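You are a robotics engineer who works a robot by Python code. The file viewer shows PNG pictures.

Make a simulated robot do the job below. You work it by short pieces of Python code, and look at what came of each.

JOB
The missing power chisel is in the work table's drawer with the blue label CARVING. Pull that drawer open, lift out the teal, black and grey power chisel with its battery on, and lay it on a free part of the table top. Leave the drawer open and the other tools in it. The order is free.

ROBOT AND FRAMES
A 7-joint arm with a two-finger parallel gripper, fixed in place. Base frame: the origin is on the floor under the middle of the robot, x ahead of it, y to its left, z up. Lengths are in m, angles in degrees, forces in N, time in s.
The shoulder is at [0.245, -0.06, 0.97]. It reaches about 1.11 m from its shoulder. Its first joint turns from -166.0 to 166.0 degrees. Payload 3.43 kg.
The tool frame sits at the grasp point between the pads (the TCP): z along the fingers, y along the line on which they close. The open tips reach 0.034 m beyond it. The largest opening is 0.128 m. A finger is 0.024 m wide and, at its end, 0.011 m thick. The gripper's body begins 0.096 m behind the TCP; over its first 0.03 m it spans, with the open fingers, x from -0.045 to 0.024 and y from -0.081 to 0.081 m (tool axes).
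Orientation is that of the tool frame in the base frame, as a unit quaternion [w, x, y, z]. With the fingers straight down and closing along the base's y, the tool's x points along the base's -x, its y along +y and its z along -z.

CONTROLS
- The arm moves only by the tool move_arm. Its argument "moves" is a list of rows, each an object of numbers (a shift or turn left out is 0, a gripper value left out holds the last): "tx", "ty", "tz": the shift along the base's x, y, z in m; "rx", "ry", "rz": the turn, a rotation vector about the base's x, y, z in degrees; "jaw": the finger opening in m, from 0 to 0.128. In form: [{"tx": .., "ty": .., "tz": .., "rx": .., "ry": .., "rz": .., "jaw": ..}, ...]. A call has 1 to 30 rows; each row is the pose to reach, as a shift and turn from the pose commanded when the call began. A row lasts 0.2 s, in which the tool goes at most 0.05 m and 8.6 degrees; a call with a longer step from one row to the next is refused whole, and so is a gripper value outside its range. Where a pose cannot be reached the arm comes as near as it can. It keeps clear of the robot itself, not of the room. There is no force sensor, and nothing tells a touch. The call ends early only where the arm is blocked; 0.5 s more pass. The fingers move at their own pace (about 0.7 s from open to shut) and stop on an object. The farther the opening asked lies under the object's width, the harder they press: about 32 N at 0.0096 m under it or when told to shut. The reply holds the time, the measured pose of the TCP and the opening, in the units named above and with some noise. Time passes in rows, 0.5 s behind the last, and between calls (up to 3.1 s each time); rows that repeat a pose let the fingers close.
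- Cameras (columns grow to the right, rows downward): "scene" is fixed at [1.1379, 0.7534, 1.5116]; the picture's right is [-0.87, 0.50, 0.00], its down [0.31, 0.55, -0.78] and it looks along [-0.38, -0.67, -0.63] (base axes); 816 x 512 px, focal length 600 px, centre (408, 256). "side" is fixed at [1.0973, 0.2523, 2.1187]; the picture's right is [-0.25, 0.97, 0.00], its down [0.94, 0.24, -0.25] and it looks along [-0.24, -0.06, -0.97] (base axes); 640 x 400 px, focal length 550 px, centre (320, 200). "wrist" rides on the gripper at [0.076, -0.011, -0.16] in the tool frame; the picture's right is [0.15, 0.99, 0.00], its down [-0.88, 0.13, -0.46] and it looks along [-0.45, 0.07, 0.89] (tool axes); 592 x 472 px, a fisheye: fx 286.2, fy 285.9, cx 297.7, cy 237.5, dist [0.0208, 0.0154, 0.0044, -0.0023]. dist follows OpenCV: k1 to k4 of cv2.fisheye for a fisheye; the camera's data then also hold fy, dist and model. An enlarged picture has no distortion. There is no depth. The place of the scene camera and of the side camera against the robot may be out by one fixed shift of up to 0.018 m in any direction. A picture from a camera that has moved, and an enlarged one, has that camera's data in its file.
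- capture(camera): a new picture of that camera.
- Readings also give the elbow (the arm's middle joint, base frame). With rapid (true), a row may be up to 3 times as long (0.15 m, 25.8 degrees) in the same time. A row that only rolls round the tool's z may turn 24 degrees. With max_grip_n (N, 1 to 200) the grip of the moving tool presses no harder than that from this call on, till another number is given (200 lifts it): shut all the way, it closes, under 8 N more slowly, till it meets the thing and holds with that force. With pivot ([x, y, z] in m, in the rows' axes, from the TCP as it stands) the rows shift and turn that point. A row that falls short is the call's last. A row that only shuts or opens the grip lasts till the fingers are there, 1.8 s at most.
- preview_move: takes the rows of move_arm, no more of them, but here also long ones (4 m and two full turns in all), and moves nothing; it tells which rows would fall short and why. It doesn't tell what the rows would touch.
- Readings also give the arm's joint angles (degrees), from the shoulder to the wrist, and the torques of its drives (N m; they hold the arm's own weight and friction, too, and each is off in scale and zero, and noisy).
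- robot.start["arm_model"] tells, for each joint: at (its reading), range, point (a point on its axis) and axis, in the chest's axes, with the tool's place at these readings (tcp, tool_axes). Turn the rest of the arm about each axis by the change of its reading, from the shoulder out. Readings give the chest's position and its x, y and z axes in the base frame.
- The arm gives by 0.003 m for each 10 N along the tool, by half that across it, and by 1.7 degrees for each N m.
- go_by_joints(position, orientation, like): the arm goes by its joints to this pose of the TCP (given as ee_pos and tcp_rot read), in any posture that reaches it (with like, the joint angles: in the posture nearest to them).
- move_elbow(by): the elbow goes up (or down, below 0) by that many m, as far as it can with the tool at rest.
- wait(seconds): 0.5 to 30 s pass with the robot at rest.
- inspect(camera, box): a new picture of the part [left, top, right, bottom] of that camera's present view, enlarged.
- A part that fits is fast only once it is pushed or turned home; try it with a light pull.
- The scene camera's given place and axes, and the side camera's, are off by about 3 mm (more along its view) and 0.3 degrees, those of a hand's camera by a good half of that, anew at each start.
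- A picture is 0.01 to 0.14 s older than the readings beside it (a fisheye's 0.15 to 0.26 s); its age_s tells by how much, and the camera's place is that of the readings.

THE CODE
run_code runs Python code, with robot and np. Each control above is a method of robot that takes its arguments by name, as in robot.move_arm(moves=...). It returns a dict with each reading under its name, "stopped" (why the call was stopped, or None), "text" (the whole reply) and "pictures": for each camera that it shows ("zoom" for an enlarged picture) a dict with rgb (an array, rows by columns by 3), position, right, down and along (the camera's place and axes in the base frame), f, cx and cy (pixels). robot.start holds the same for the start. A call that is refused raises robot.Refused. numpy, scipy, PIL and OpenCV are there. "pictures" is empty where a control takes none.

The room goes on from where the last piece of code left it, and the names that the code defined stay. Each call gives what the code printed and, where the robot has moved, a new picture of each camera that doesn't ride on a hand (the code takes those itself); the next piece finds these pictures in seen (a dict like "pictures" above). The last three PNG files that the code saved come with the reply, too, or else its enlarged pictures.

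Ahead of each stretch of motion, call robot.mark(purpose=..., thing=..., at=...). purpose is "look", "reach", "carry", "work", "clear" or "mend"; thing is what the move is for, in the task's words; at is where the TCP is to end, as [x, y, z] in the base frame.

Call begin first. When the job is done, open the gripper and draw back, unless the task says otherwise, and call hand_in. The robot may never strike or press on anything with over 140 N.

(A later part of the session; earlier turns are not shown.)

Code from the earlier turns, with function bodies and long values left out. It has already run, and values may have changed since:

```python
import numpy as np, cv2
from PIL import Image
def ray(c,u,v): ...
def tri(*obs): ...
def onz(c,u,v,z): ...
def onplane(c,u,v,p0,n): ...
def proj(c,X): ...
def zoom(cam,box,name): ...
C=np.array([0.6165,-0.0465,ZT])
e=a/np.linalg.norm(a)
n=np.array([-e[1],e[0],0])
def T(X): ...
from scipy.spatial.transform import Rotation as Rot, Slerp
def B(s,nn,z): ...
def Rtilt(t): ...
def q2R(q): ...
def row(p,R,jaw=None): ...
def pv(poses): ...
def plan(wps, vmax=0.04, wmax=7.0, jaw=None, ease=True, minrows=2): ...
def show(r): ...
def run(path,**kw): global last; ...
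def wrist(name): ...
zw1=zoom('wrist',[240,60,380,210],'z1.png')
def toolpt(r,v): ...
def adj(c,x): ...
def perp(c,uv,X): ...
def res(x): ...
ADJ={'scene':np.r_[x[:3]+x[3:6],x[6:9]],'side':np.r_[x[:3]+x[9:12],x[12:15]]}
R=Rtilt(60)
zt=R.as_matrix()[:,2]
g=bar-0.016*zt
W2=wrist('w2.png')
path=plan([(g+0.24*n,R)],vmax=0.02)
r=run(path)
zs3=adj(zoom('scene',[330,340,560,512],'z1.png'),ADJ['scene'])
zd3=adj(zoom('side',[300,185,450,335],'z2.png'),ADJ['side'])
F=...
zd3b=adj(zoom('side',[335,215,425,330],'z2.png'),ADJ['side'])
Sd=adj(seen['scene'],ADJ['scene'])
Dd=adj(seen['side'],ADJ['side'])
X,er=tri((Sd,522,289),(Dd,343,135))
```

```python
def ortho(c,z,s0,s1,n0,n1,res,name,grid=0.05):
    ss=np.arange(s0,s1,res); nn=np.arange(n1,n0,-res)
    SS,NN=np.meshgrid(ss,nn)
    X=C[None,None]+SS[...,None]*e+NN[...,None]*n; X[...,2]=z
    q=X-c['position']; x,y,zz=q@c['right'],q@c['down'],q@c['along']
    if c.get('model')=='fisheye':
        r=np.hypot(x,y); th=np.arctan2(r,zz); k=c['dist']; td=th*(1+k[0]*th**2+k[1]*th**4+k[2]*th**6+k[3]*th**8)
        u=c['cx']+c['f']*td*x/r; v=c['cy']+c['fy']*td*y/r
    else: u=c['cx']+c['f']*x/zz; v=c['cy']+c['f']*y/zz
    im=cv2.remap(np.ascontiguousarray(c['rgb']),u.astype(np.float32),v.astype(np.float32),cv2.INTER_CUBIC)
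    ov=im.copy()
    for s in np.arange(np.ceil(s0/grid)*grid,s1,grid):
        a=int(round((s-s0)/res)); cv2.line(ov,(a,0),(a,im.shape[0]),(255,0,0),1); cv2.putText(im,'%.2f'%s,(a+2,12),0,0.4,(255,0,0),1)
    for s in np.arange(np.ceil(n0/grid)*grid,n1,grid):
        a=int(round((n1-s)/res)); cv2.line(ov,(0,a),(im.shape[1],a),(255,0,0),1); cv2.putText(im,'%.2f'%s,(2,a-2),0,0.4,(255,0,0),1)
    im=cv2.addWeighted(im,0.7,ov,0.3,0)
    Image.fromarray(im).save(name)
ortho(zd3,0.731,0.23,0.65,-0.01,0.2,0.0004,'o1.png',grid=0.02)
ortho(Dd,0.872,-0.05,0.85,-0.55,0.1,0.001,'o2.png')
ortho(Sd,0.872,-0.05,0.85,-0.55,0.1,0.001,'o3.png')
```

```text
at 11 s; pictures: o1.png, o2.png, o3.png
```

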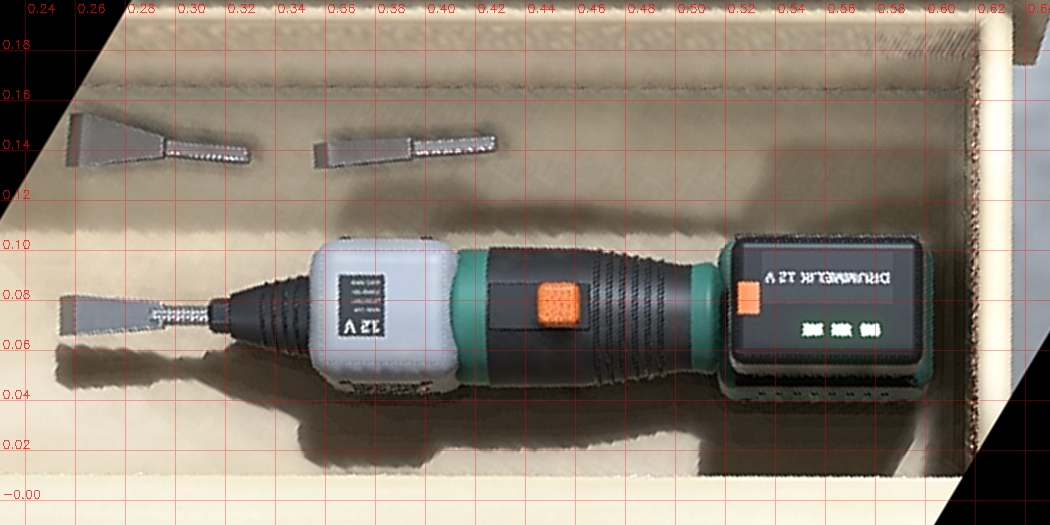

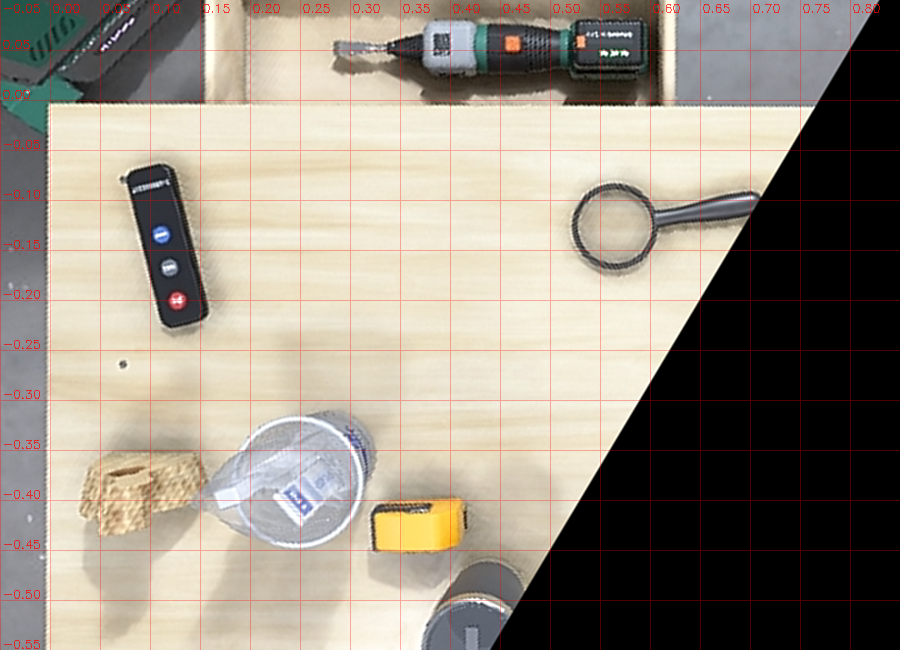

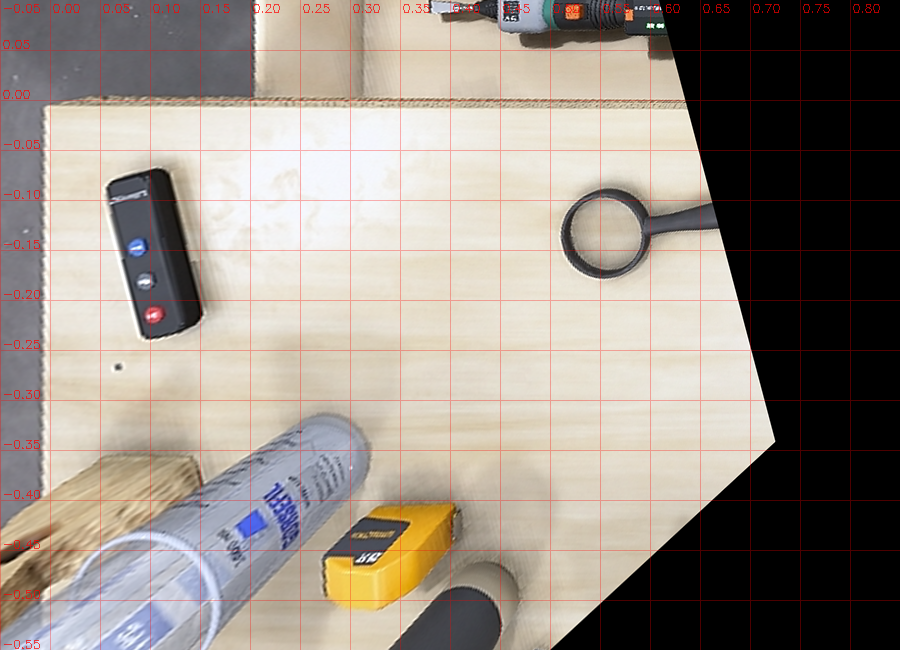

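```python
g2=g+0.29*n
robot.mark(purpose='work',thing='pull open the drawer with the blue label CARVING',at=g2.tolist())
r=run(plan([(g2,R)],vmax=0.018))
R0=Rtilt(0); Rp=Rot.from_rotvec([0,0,-27],degrees=True)*R0
G=B(0.47,0.123,0.727)
for pl in [(0.387,-0.203),(0.37,-0.17)]:
    print(pv([(g2-0.05*zt,R),(B(0.42,0.30,0.91),Rtilt(20)),(B(0.47,0.123,0.9),R0),(G,R0),(B(0.46,0.123,0.97),R0),(B(*pl,0.97),Rp),(B(*pl,0.90),Rp),(B(*pl,1.03),Rp)]))
zd4=adj(zoom('side',[310,170,480,335],'z2.png'),ADJ['side'])
zs4=adj(zoom('scene',[340,340,580,512],'z1.png'),ADJ['scene'])
ortho(zd4,0.731,0.23,0.65,0.0,0.26,0.0004,'o1.png',grid=0.02)
```

```text
stopped: None | t 12.4 ee [0.6663, 0.4402, 0.7572] T [0.3813 0.3066 0.7572] w 0.0108
 err [-0.0017  0.0007 -0.0008] [-0.03  0.29 -0.17]
 q [-83.2, 68.4, -16.0, 72.3, 69.9, 51.2, -25.5] 
 tq [-4.0, -57.14, -3.52, -4.12, 3.01, 0.29, -0.05] elbow [0.3076, 0.3736, 1.1013]
every row is in reach
every row is in reach
at 12 s; pictures: scene, side, z2.png, z1.png, o1.png
```

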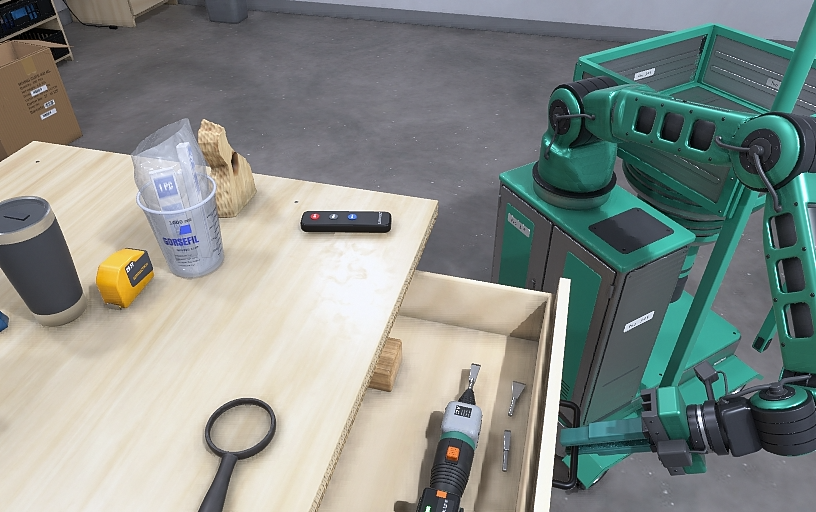

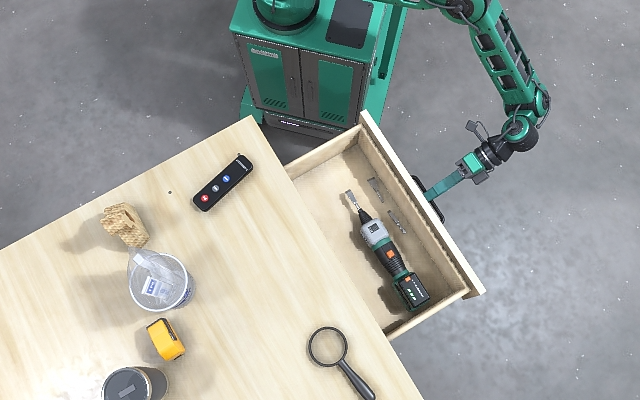

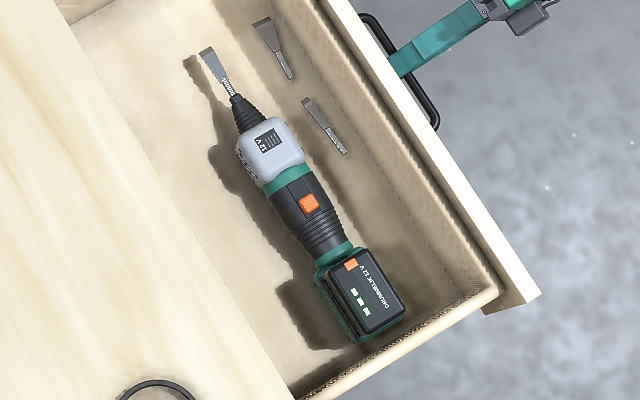

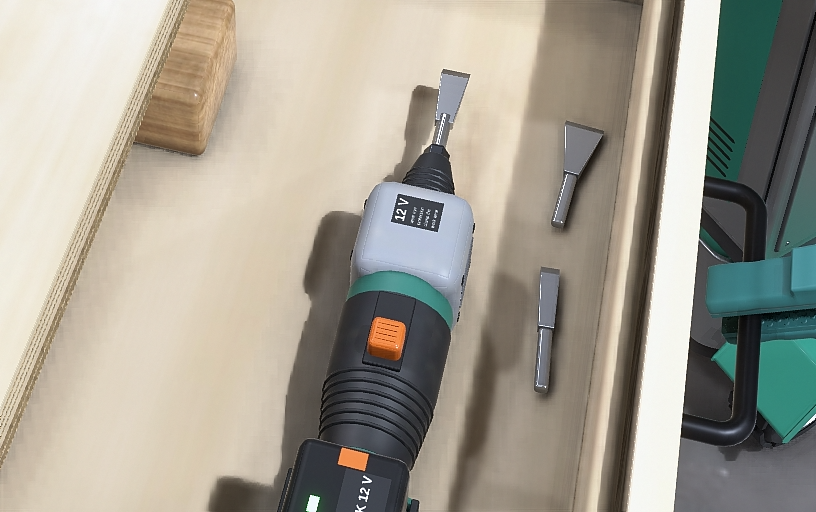

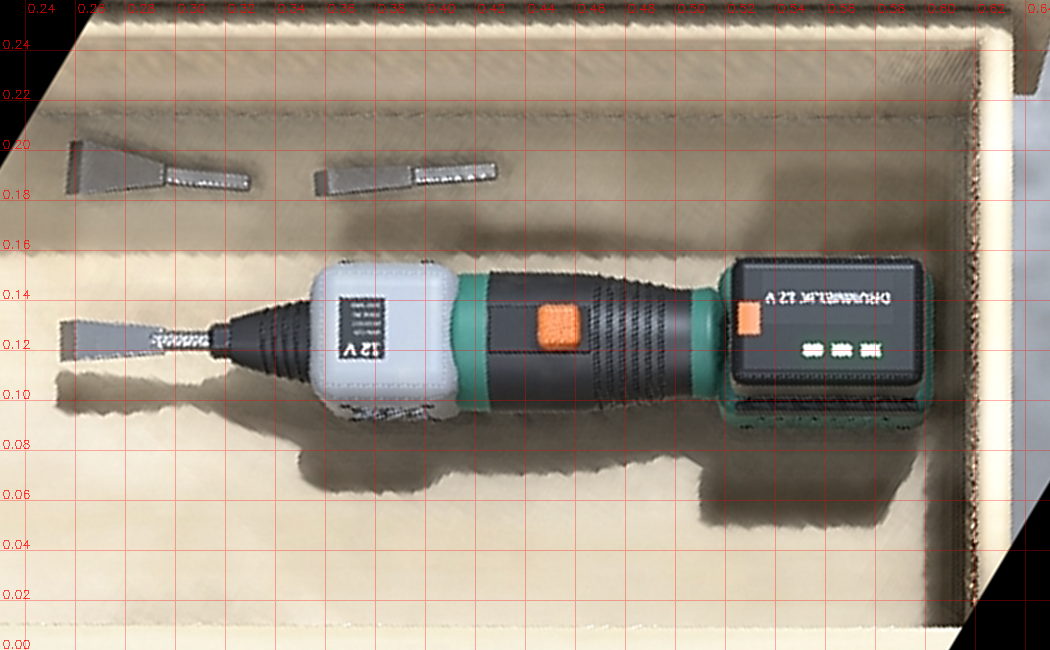

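```python
def hand_pts(p,R,jaw):
    o=[]
    for sg in(-1,1):
        for zz in np.linspace(0.034,-0.096,14):
            th=0.011 if zz>-0.004 else 0.022
            for xx in(-.012,.012):
                for yy in(jaw/2,jaw/2+th): o.append([xx,sg*yy,zz])
    for xx in(-.045,.024):
        for yy in np.linspace(-.081,.081,9):
            for zz in(-.096,-.126,-.16): o.append([xx,yy,zz])
    X=p+R.apply(np.array(o)); q=X-C
    return np.c_[q@e,q@n,X[:,2]]
def boxd(P,lo,hi): return np.linalg.norm(np.maximum(np.maximum(np.array(lo)-P,P-np.array(hi)),0),axis=1).min()
BOX={'front':([.12,.236,.68],[.65,.256,.836]),'bar':([.31,.25,.744],[.455,.297,.756]),'table':([0,-.7,.835],[1.5,-.005,.872]),'chisel':([.25,.09,.7],[.6,.157,.787])}
above=B(0.463,0.1235,0.85)
path=plan([(g2-0.045*zt,R),(B(0.405,0.335,0.865),Rtilt(38)),(B(0.445,0.23,0.91),Rtilt(14)),(B(0.461,0.14,0.89),Rtilt(2)),(above,R0)],vmax=0.04,wmax=7.5,jaw=lambda N:[0.045]*5+[0.088]*(N-5))
for p,Rr,j in path:
    P=hand_pts(p,Rr,j); print(T(p),{k:round(boxd(P,*b),3) for k,b in BOX.items()})
print(robot.preview_move(moves=[row(*x) for x in path])['text'])
robot.mark(purpose='clear',thing='handle of the drawer with the blue label CARVING',at=g2.tolist())
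r=run([(g2,R,0.045)])
robot.mark(purpose='reach',thing='teal, black and grey power chisel',at=above.tolist())
r=run(path)
W4=wrist('w4.png')
ortho(W4,0.731,0.23,0.65,0.0,0.26,0.0004,'o1.png',grid=0.02)
```

```text
[0.3812 0.3221 0.7648] {'front': np.float64(0.02), 'bar': np.float64(0.011), 'table': np.float64(0.287), 'chisel': np.float64(0.119)}
[0.382  0.3438 0.7805] {'front': np.float64(0.042), 'bar': np.float64(0.028), 'table': np.float64(0.306), 'chisel': np.float64(0.141)}
[0.3879 0.3456 0.8069] {'front': np.float64(0.042), 'bar': np.float64(0.037), 'table': np.float64(0.304), 'chisel': np.float64(0.144)}
[0.3956 0.3426 0.8373] {'front': np.float64(0.039), 'bar': np.float64(0.055), 'table': np.float64(0.3), 'chisel': np.float64(0.147)}
[0.4039 0.3361 0.8625] {'front': np.float64(0.039), 'bar': np.float64(0.073), 'table': np.float64(0.294), 'chisel': np.float64(0.149)}
[0.4138 0.3196 0.8808] {'front': np.float64(0.04), 'bar': np.float64(0.084), 'table': np.float64(0.26), 'chisel': np.float64(0.136)}
[0.4265 0.2872 0.8975] {'front': np.float64(0.049), 'bar': np.float64(0.091), 'table': np.float64(0.229), 'chisel': np.float64(0.122)}
[0.4392 0.2493 0.9082] {'front': np.float64(0.036), 'bar': np.float64(0.103), 'table': np.float64(0.193), 'chisel': np.float64(0.11)}
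[0.4491 0.2135 0.9092] {'front': np.float64(0.029), 'bar': np.float64(0.109), 'table': np.float64(0.158), 'chisel': np.float64(0.098)}
[0.4564 0.1725 0.9025] {'front': np.float64(0.029), 'bar': np.float64(0.109), 'table': np.float64(0.119), 'chisel': np.float64(0.087)}
[0.4609 0.1409 0.8906] {'front': np.float64(0.045), 'bar': np.float64(0.113), 'table': np.float64(0.085), 'chisel': np.float64(0.071)}
[0.4626 0.1276 0.8671] {'front': np.float64(0.054), 'bar': np.float64(0.102), 'table': np.float64(0.067), 'chisel': np.float64(0.047)}
[0.463  0.1235 0.85  ] {'front': np.float64(0.051), 'bar': np.float64(0.093), 'table': np.float64(0.062), 'chisel': np.float64(0.031)}
every row is in reach
stopped: None | t 13.1 ee [0.666, 0.4398, 0.7577] T [0.3808 0.3065 0.7577] w 0.0449
 err [-0.002   0.0003 -0.0003] [-0.31 -0.1  -0.14]
 q [-83.6, 68.7, -16.3, 72.1, 70.3, 51.4, -25.7] 
 tq [-0.16, -55.09, -4.16, -3.82, 2.04, -0.75, 0.04] elbow [0.3061, 0.376, 1.1]
stopped: None | t 16.2 ee [0.8517, 0.3705, 0.8515] T [0.462  0.1257 0.8515] w 0.0879
 err [-0.0023  0.0008  0.0015] [ 0.04 -0.11  0.18]
 q [-30.0, 46.7, 16.5, 70.2, 26.4, 61.0, -27.7] 
 tq [-0.88, -52.71, 0.92, -6.85, 0.07, -0.08, -0.01] elbow [0.5497, 0.1278, 1.2565]
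at 16 s; pictures: scene, side, w4.png, o1.png
```

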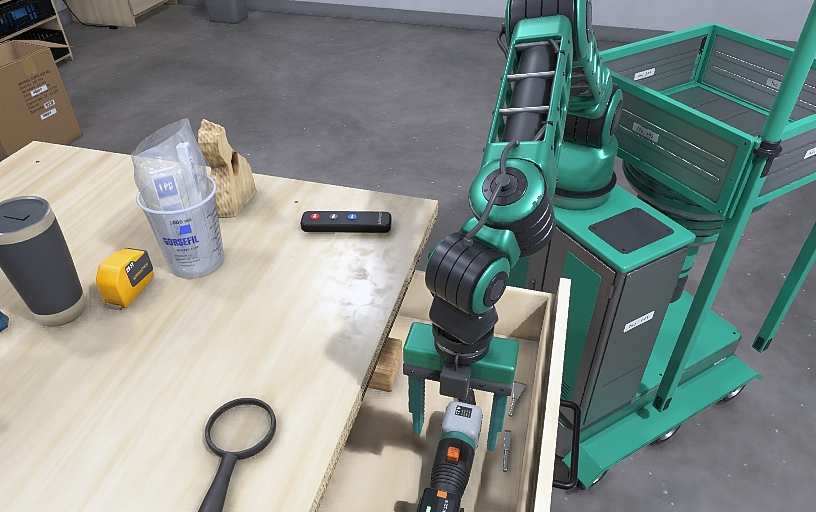

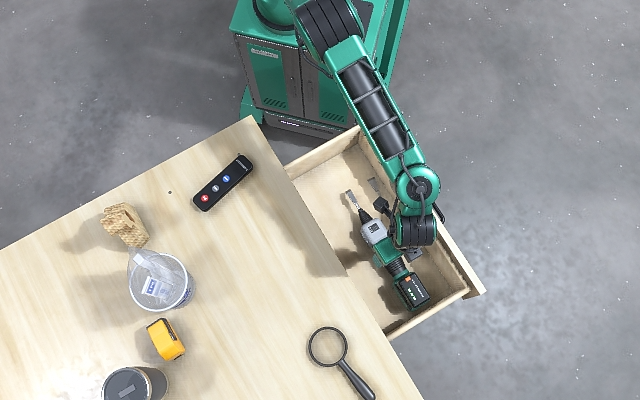

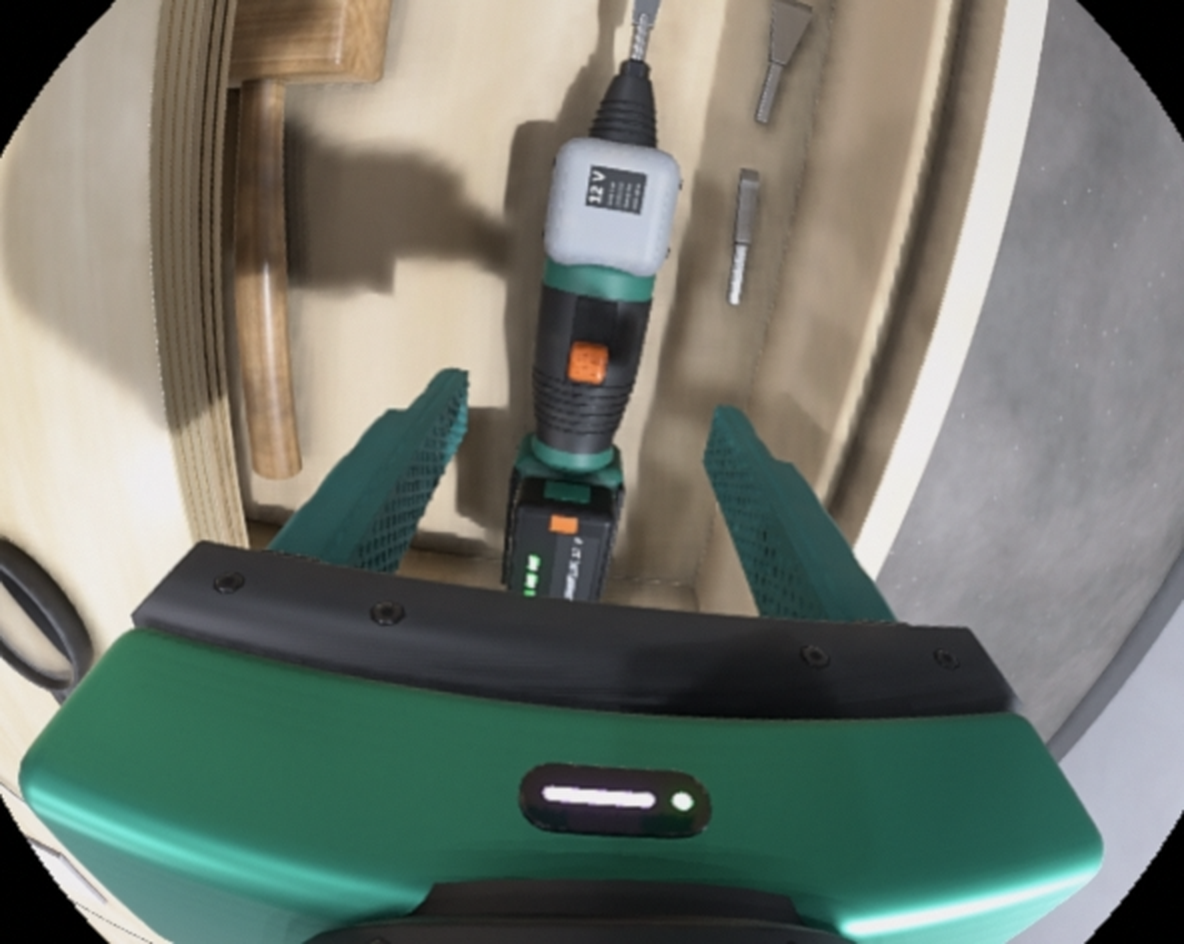

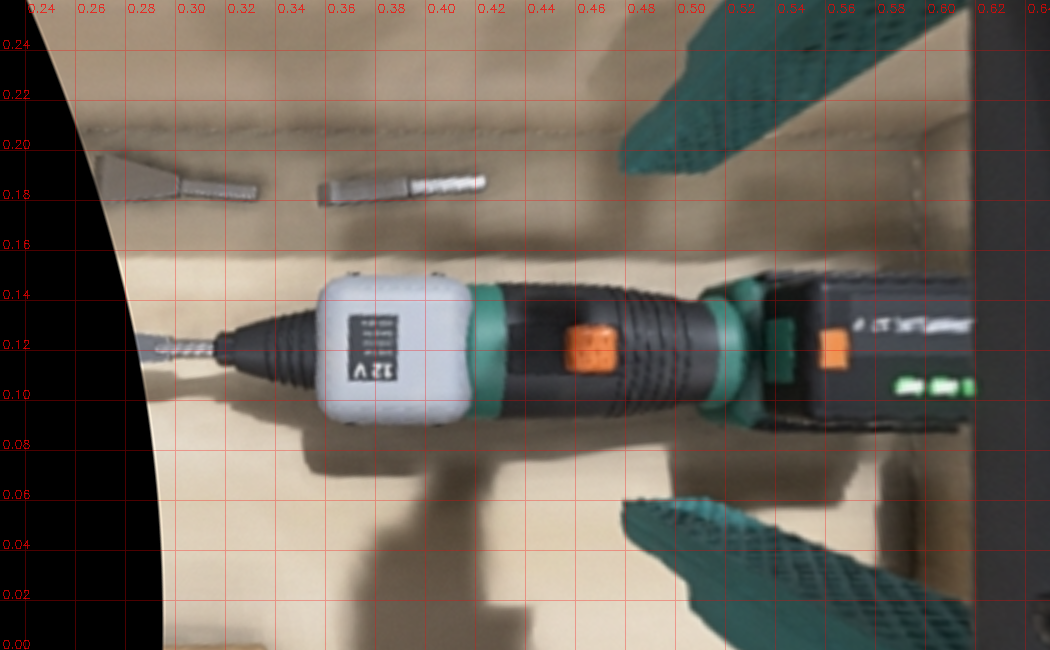

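```python
print('switch',T(tri((W4,588/2,362/2),(zs4,387,335),(zd4,308,203))[0]))
print('blade end',T(tri((W4,735/2,302/2),(zs4,542,390),(zd4,345,154))[0]))
print('label',T(tri((W4,616/2,190/2),(zs4,418,212),(zd4,268,140))[0]))
G=B(0.466,0.120,0.740)
robot.mark(purpose='reach',thing='teal, black and grey power chisel',at=G.tolist())
r=run(plan([(G,R0)],vmax=0.03))
tq_empty=r['joint torques']
zs5=zoom('scene',[380,370,540,512],'z1.png')
r=run([(G,R0,0.0)])
rG=r
W5=wrist('w5.png')
```

```text
switch [0.4558 0.1218 0.7672]
blade end [0.4265 0.1974 0.7039]
label [0.3794 0.1226 0.7622]
stopped: None | t 17.8 ee [0.8549, 0.3693, 0.7395] T [0.4634 0.1225 0.7395] w 0.0879
 err [-0.0037 -0.0001 -0.0005] [0.   0.   0.18]
 q [-28.6, 54.1, 17.6, 73.3, 23.7, 50.8, -25.3] 
 tq [-0.11, -56.18, 1.72, -5.65, -0.08, -0.05, 0.04] elbow [0.583, 0.139, 1.2048]
stopped: None | t 19.4 ee [0.8554, 0.3692, 0.7393] T [0.4636 0.1221 0.7393] w 0.0498
 err [-0.0032 -0.0002 -0.0007] [-0.15  0.06  0.29]
 q [-28.8, 54.2, 17.4, 73.1, 23.7, 50.9, -25.5] 
 tq [-0.31, -54.86, 2.15, -6.29, -0.7, 0.14, 0.05] elbow [0.581, 0.1403, 1.2041]
at 19 s; pictures: scene, side, z1.png, w5.png
```

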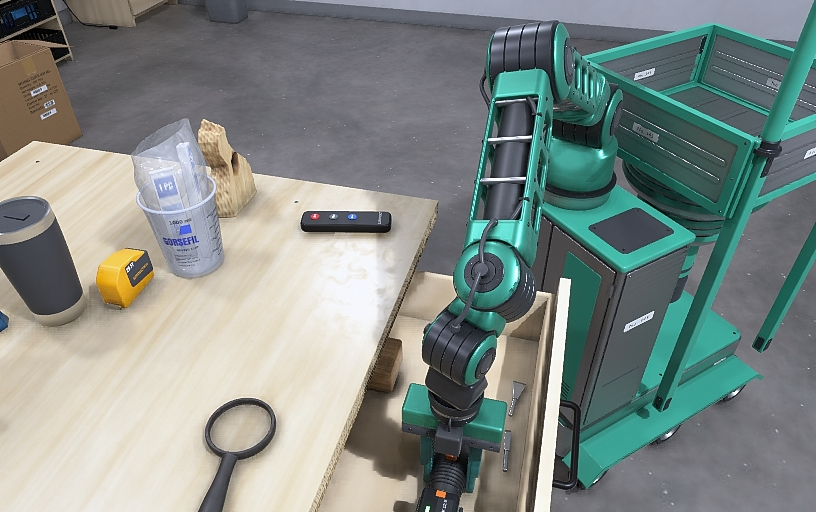

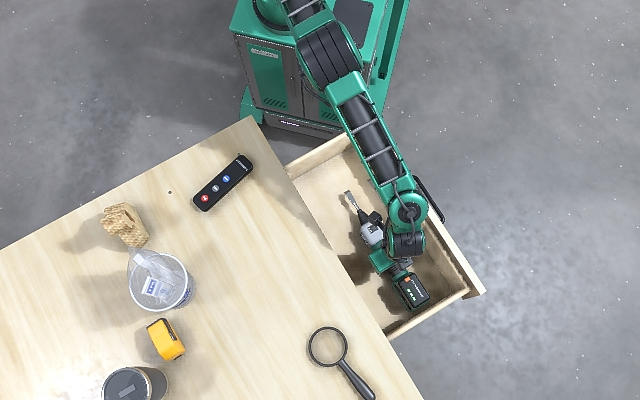

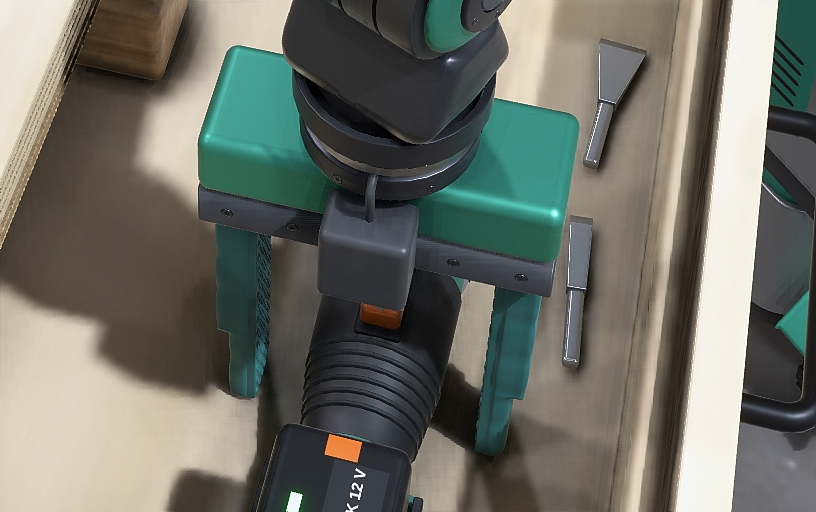

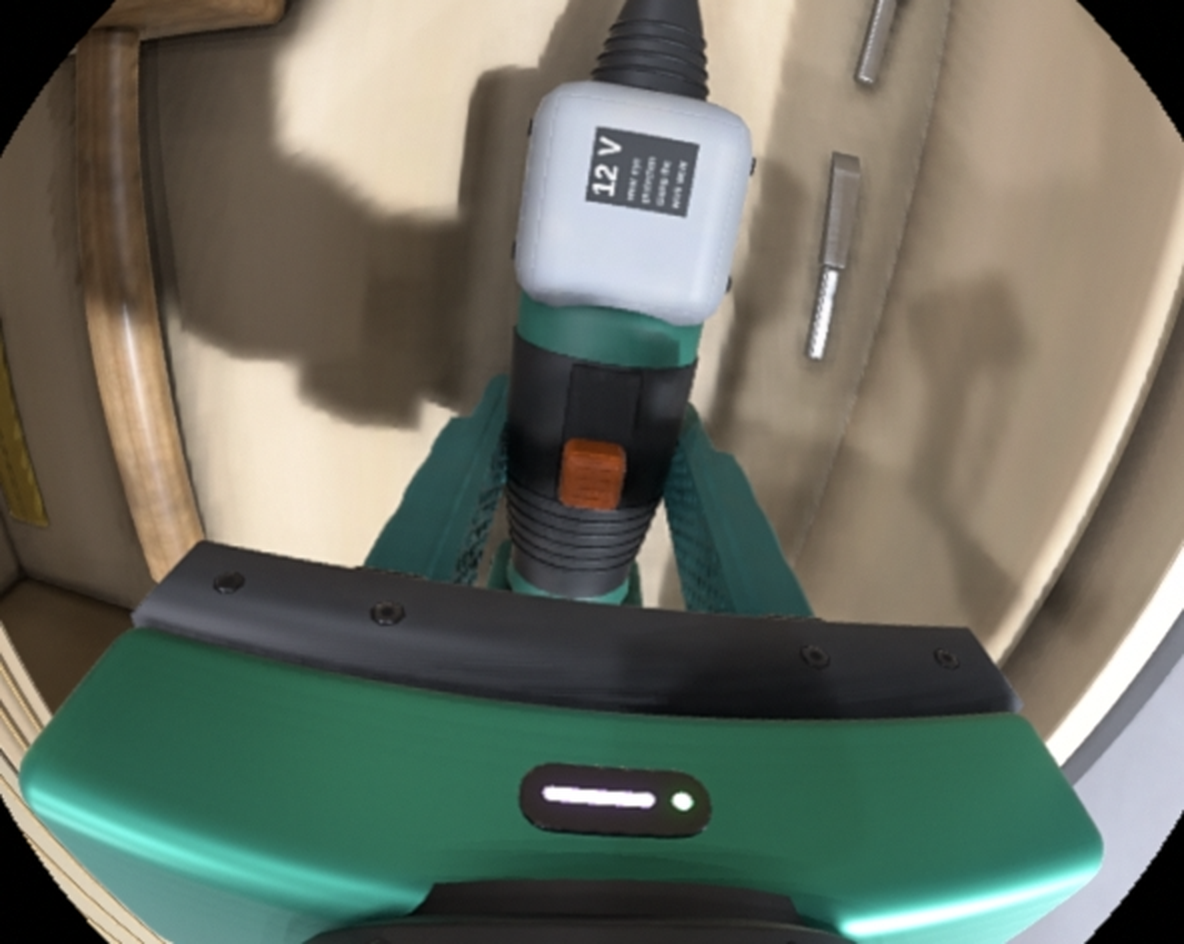

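```python
PL=B(0.387,-0.203,0.913)
robot.mark(purpose='carry',thing='teal, black and grey power chisel',at=PL.tolist())
r=run(plan([(B(0.458,0.120,0.795),R0)],vmax=0.02))
W6=wrist('w6.png')
zs6=adj(zoom('scene',[380,320,540,512],'z1.png'),ADJ['scene'])
zd6=adj(zoom('side',[310,170,480,335],'z2.png'),ADJ['side'])
```

```text
stopped: None | t 20.7 ee [0.8498, 0.3633, 0.7937] T [0.4555 0.122  0.7937] w 0.0498
 err [-0.0031 -0.0004 -0.0013] [ 0.15 -0.06  0.18]
 q [-28.6, 49.3, 17.3, 74.2, 24.0, 54.8, -25.5] 
 tq [-1.27, -62.18, 1.58, -7.36, 0.07, 0.24, -0.06] elbow [0.5636, 0.1285, 1.2341]
at 21 s; pictures: scene, side, w6.png, z1.png, z2.png
```

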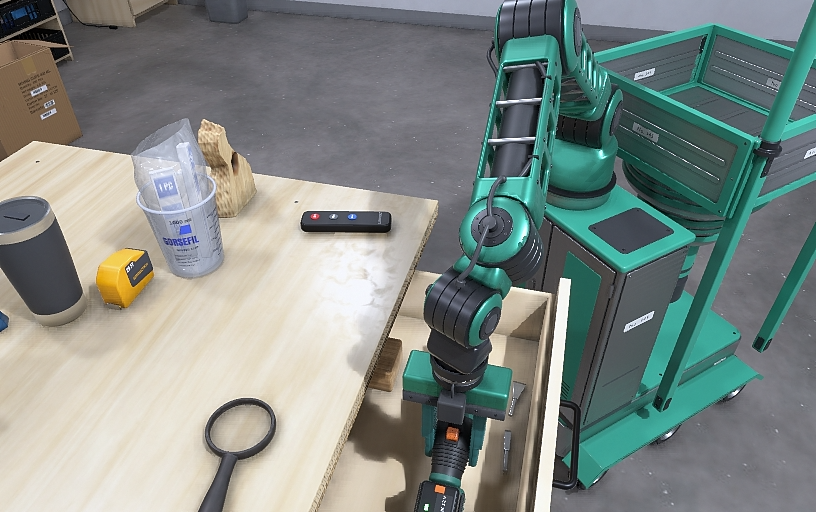

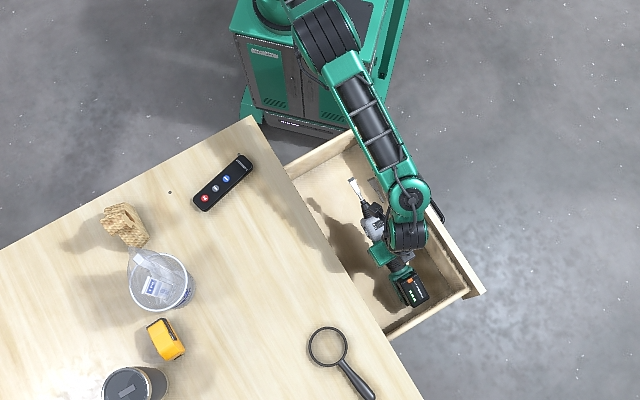

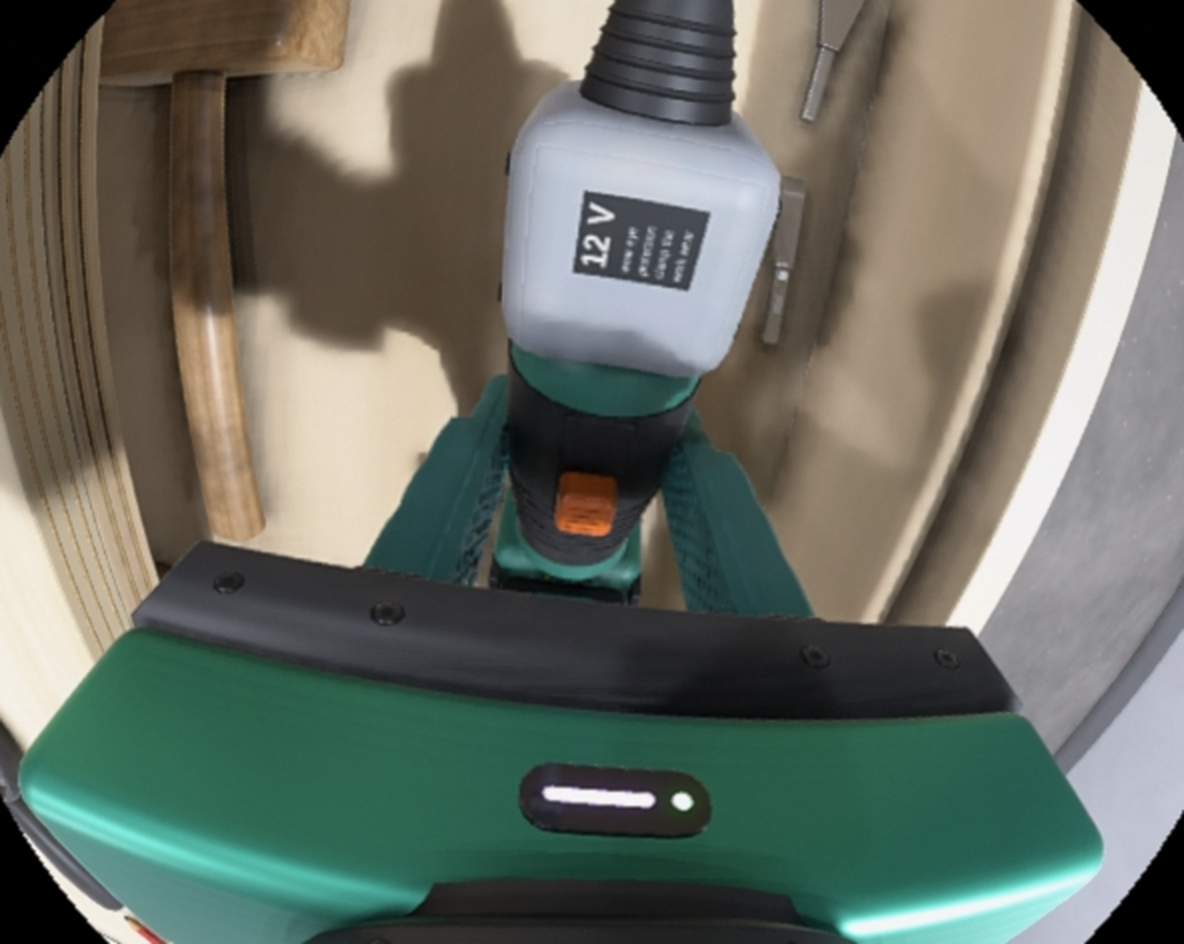

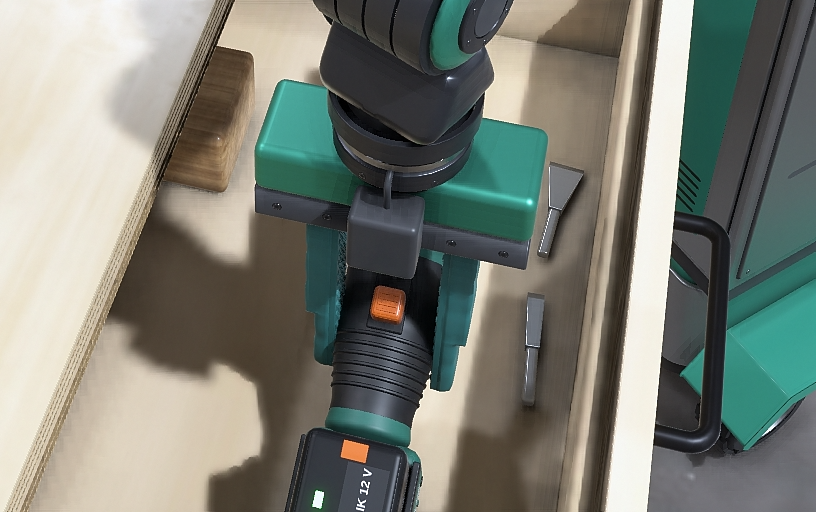

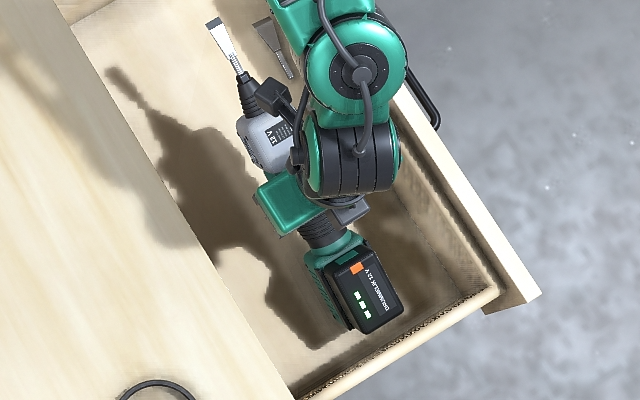

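```python
a=tri((zs6,354,450),(zd6,356,268));b=tri((zs6,388,301),(W6,586/2,502/2));c_=tri((W6,641/2,240/2),(zd6,279,133))
for k,v in (('latch',a),('switch',b),('label',c_)): print(k,T(v[0]),v[1])
la,lb=T(a[0]),T(c_[0])
ang0=np.degrees(np.arctan2(0.7869-0.7612,0.5316-0.379)); ang1=np.degrees(np.arctan2(la[2]-lb[2],la[0]-lb[0]))
print('tilt',ang1-ang0)
th=np.radians(ang1-ang0); Rm=np.array([[np.cos(th),-np.sin(th)],[np.sin(th),np.cos(th)]])
def now(s,z): return np.array([la[0],la[2]])+Rm@(np.array([s,z])-[0.5316,0.7869])
print('axis at grip',now(0.46,0.730),'rear bottom',now(0.598,0.699))
zw6=zoom('wrist',[230,200,360,320],'z1.png')
```

```text
latch [0.5365 0.1206 0.8068] [0.0001, 0.0001]
switch [0.4592 0.1203 0.8177] [0.0005, 0.0005]
label [0.3871 0.1215 0.8374] [0.0007, 0.0007]
tilt -21.13490097435671
axis at grip [0.44920009 0.77954389] rear bottom [0.56673988 0.70087116]
at 21 s; pictures: z1.png
```

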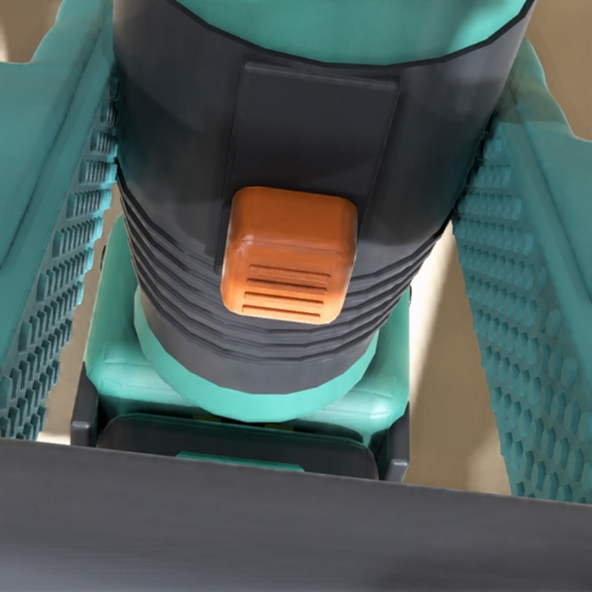

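```python
G1=B(0.458,0.1195,0.7405)
robot.mark(purpose='mend',thing='power chisel: set it back flat and grip nearer the battery',at=G1.tolist())
r=run(plan([(G1,R0)],vmax=0.018))
r=run([(G1,R0,0.072)])
W7=wrist('w7.png')
zs7=adj(zoom('scene',[390,400,510,512],'z1.png'),ADJ['scene'])
zd7=adj(robot.inspect(camera='side',box=[310,170,480,335])['pictures']['zoom'],ADJ['side'])
ortho(zd7,0.731,0.23,0.65,0.0,0.26,0.0004,'o1.png',grid=0.02)
```

```text
stopped: None | t 22.2 ee [0.8496, 0.3645, 0.739] T [0.4562 0.1229 0.739 ] w 0.0498
 err [-0.0037  0.0012 -0.0015] [ 0.09 -0.21  0.29]
 q [-28.3, 53.1, 17.5, 75.3, 22.7, 49.8, -24.5] 
 tq [-0.66, -62.91, 2.13, -7.71, 0.18, 0.34, -0.02] elbow [0.5824, 0.136, 1.2125]
stopped: None | t 23.0 ee [0.8496, 0.3645, 0.7394] T [0.4562 0.1229 0.7394] w 0.0719
 err [-0.0037  0.0012 -0.0011] [ 0.04 -0.11  0.29]
 q [-28.3, 53.2, 17.4, 75.2, 22.7, 50.0, -24.6] 
 tq [-0.72, -54.0, 1.17, -5.9, 0.09, 0.12, 0.04] elbow [0.5804, 0.1362, 1.2108]
at 23 s; pictures: scene, side, w7.png, z1.png, o1.png
```

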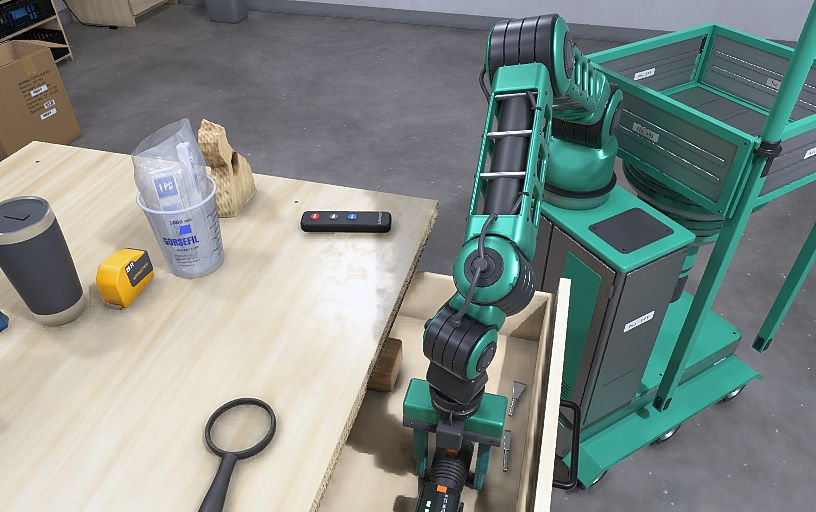

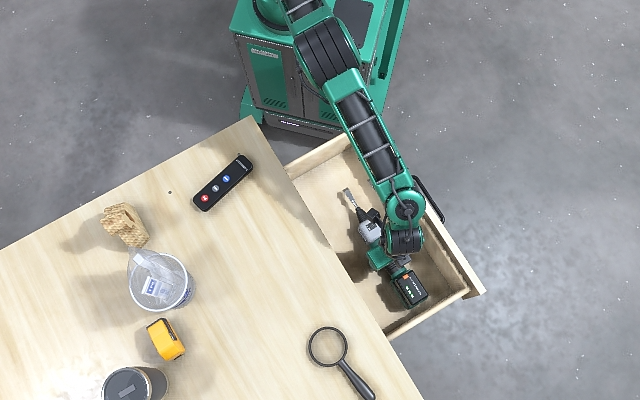

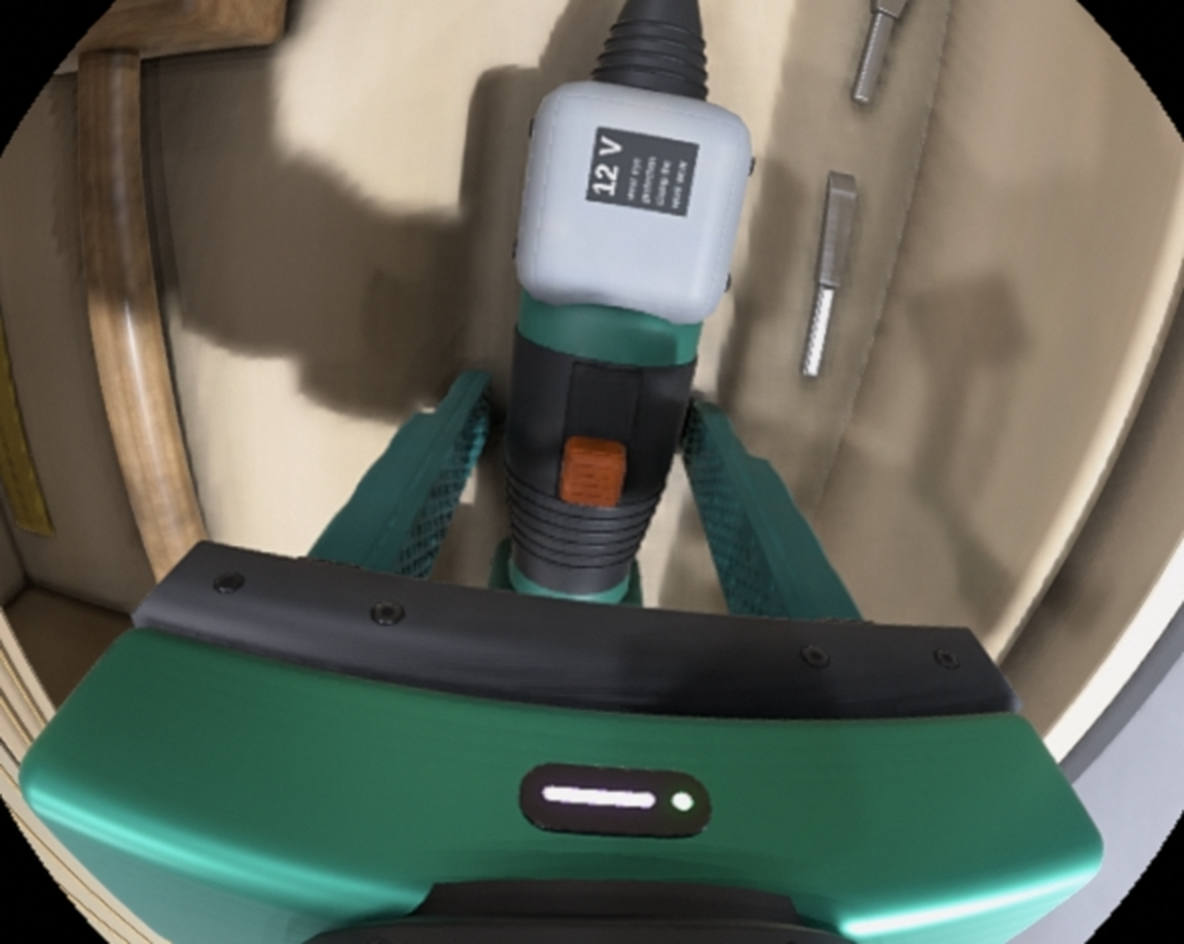

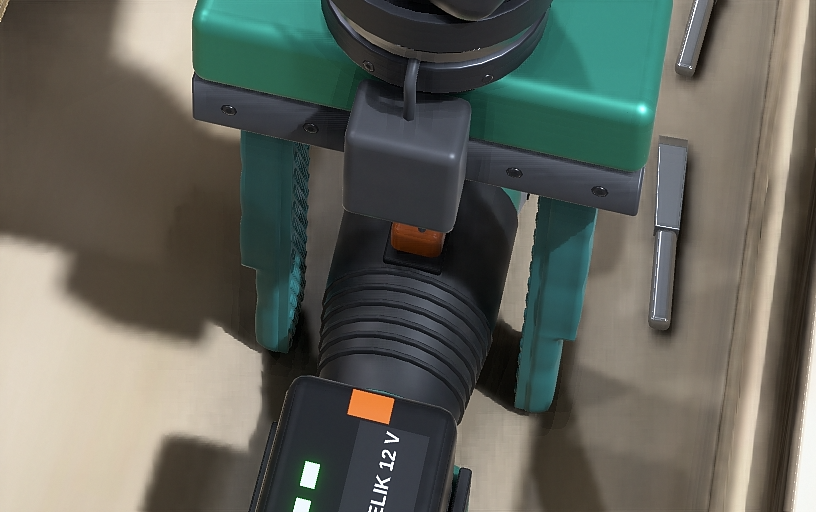

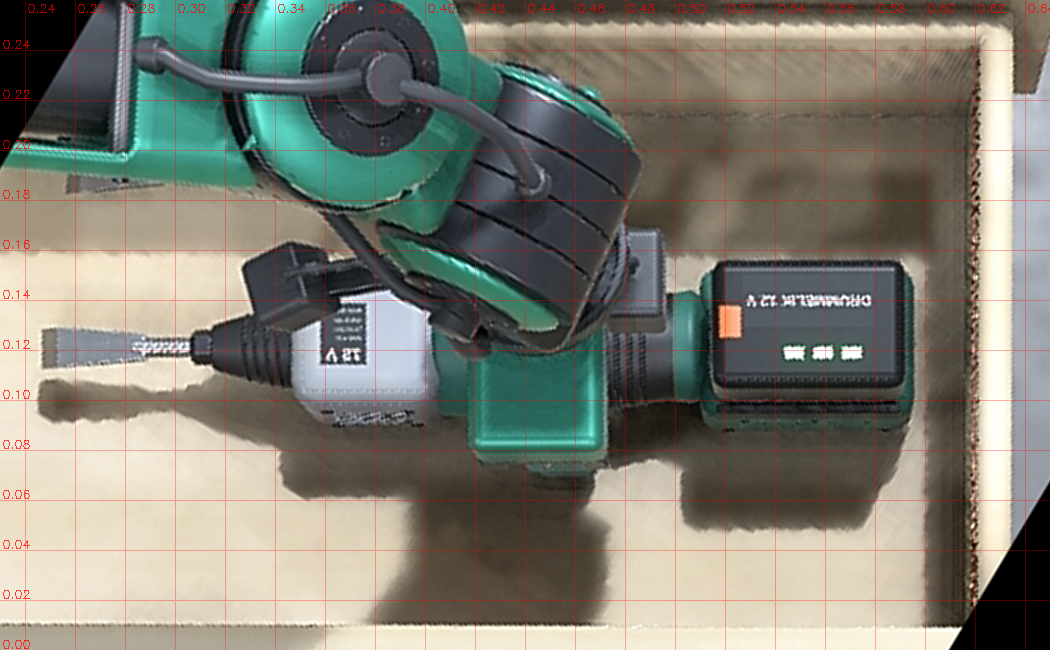

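```python
G2=B(0.4945,0.1195,0.7405)
robot.mark(purpose='mend',thing='power chisel: grip nearer the battery',at=G2.tolist())
r=run(plan([(G2,R0)],vmax=0.02,ease=False))
r=run([(G2,R0,0.0)])
rG=r
W8=wrist('w8.png')
assert 0.035<r['width']<0.054
robot.mark(purpose='carry',thing='teal, black and grey power chisel',at=PL.tolist())
r=run(plan([(B(0.492,0.1195,0.785),R0)],vmax=0.018))
W9=wrist('w9.png')
zd9=adj(zoom('side',[310,170,480,335],'z2.png'),ADJ['side'])
```

```text
stopped: None | t 23.9 ee [0.8763, 0.3898, 0.7404] T [0.493  0.1217 0.7404] w 0.0719
 err [-0.0026  0.0005 -0.0001] [0.   0.   0.29]
 q [-31.2, 57.5, 14.7, 65.2, 23.1, 55.4, -25.9] 
 tq [-0.51, -58.01, 1.35, -5.75, -0.03, -0.05, 0.03] elbow [0.5866, 0.1569, 1.182]
stopped: None | t 25.1 ee [0.876, 0.3897, 0.7402] T [0.4927 0.1219 0.7402] w 0.0461
 err [-0.0029  0.0004 -0.0003] [-0.04  0.11 -0.07]
 q [-31.2, 57.6, 14.8, 65.1, 23.2, 55.4, -25.7] 
 tq [-0.48, -57.37, 1.83, -6.32, -0.3, 0.43, 0.01] elbow [0.5866, 0.1569, 1.182]
stopped: None | t 26.4 ee [0.8745, 0.3888, 0.7847] T [0.491  0.1223 0.7847] w 0.0461
 err [-0.0027  0.0013 -0.0003] [ 0.11  0.04 -0.07]
 q [-31.5, 54.2, 14.1, 65.0, 23.5, 58.9, -26.0] 
 tq [-0.24, -66.79, 1.69, -8.45, -0.12, -0.02, 0.07] elbow [0.5751, 0.1516, 1.2043]
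at 26 s; pictures: scene, side, w8.png, w9.png, z2.png
```

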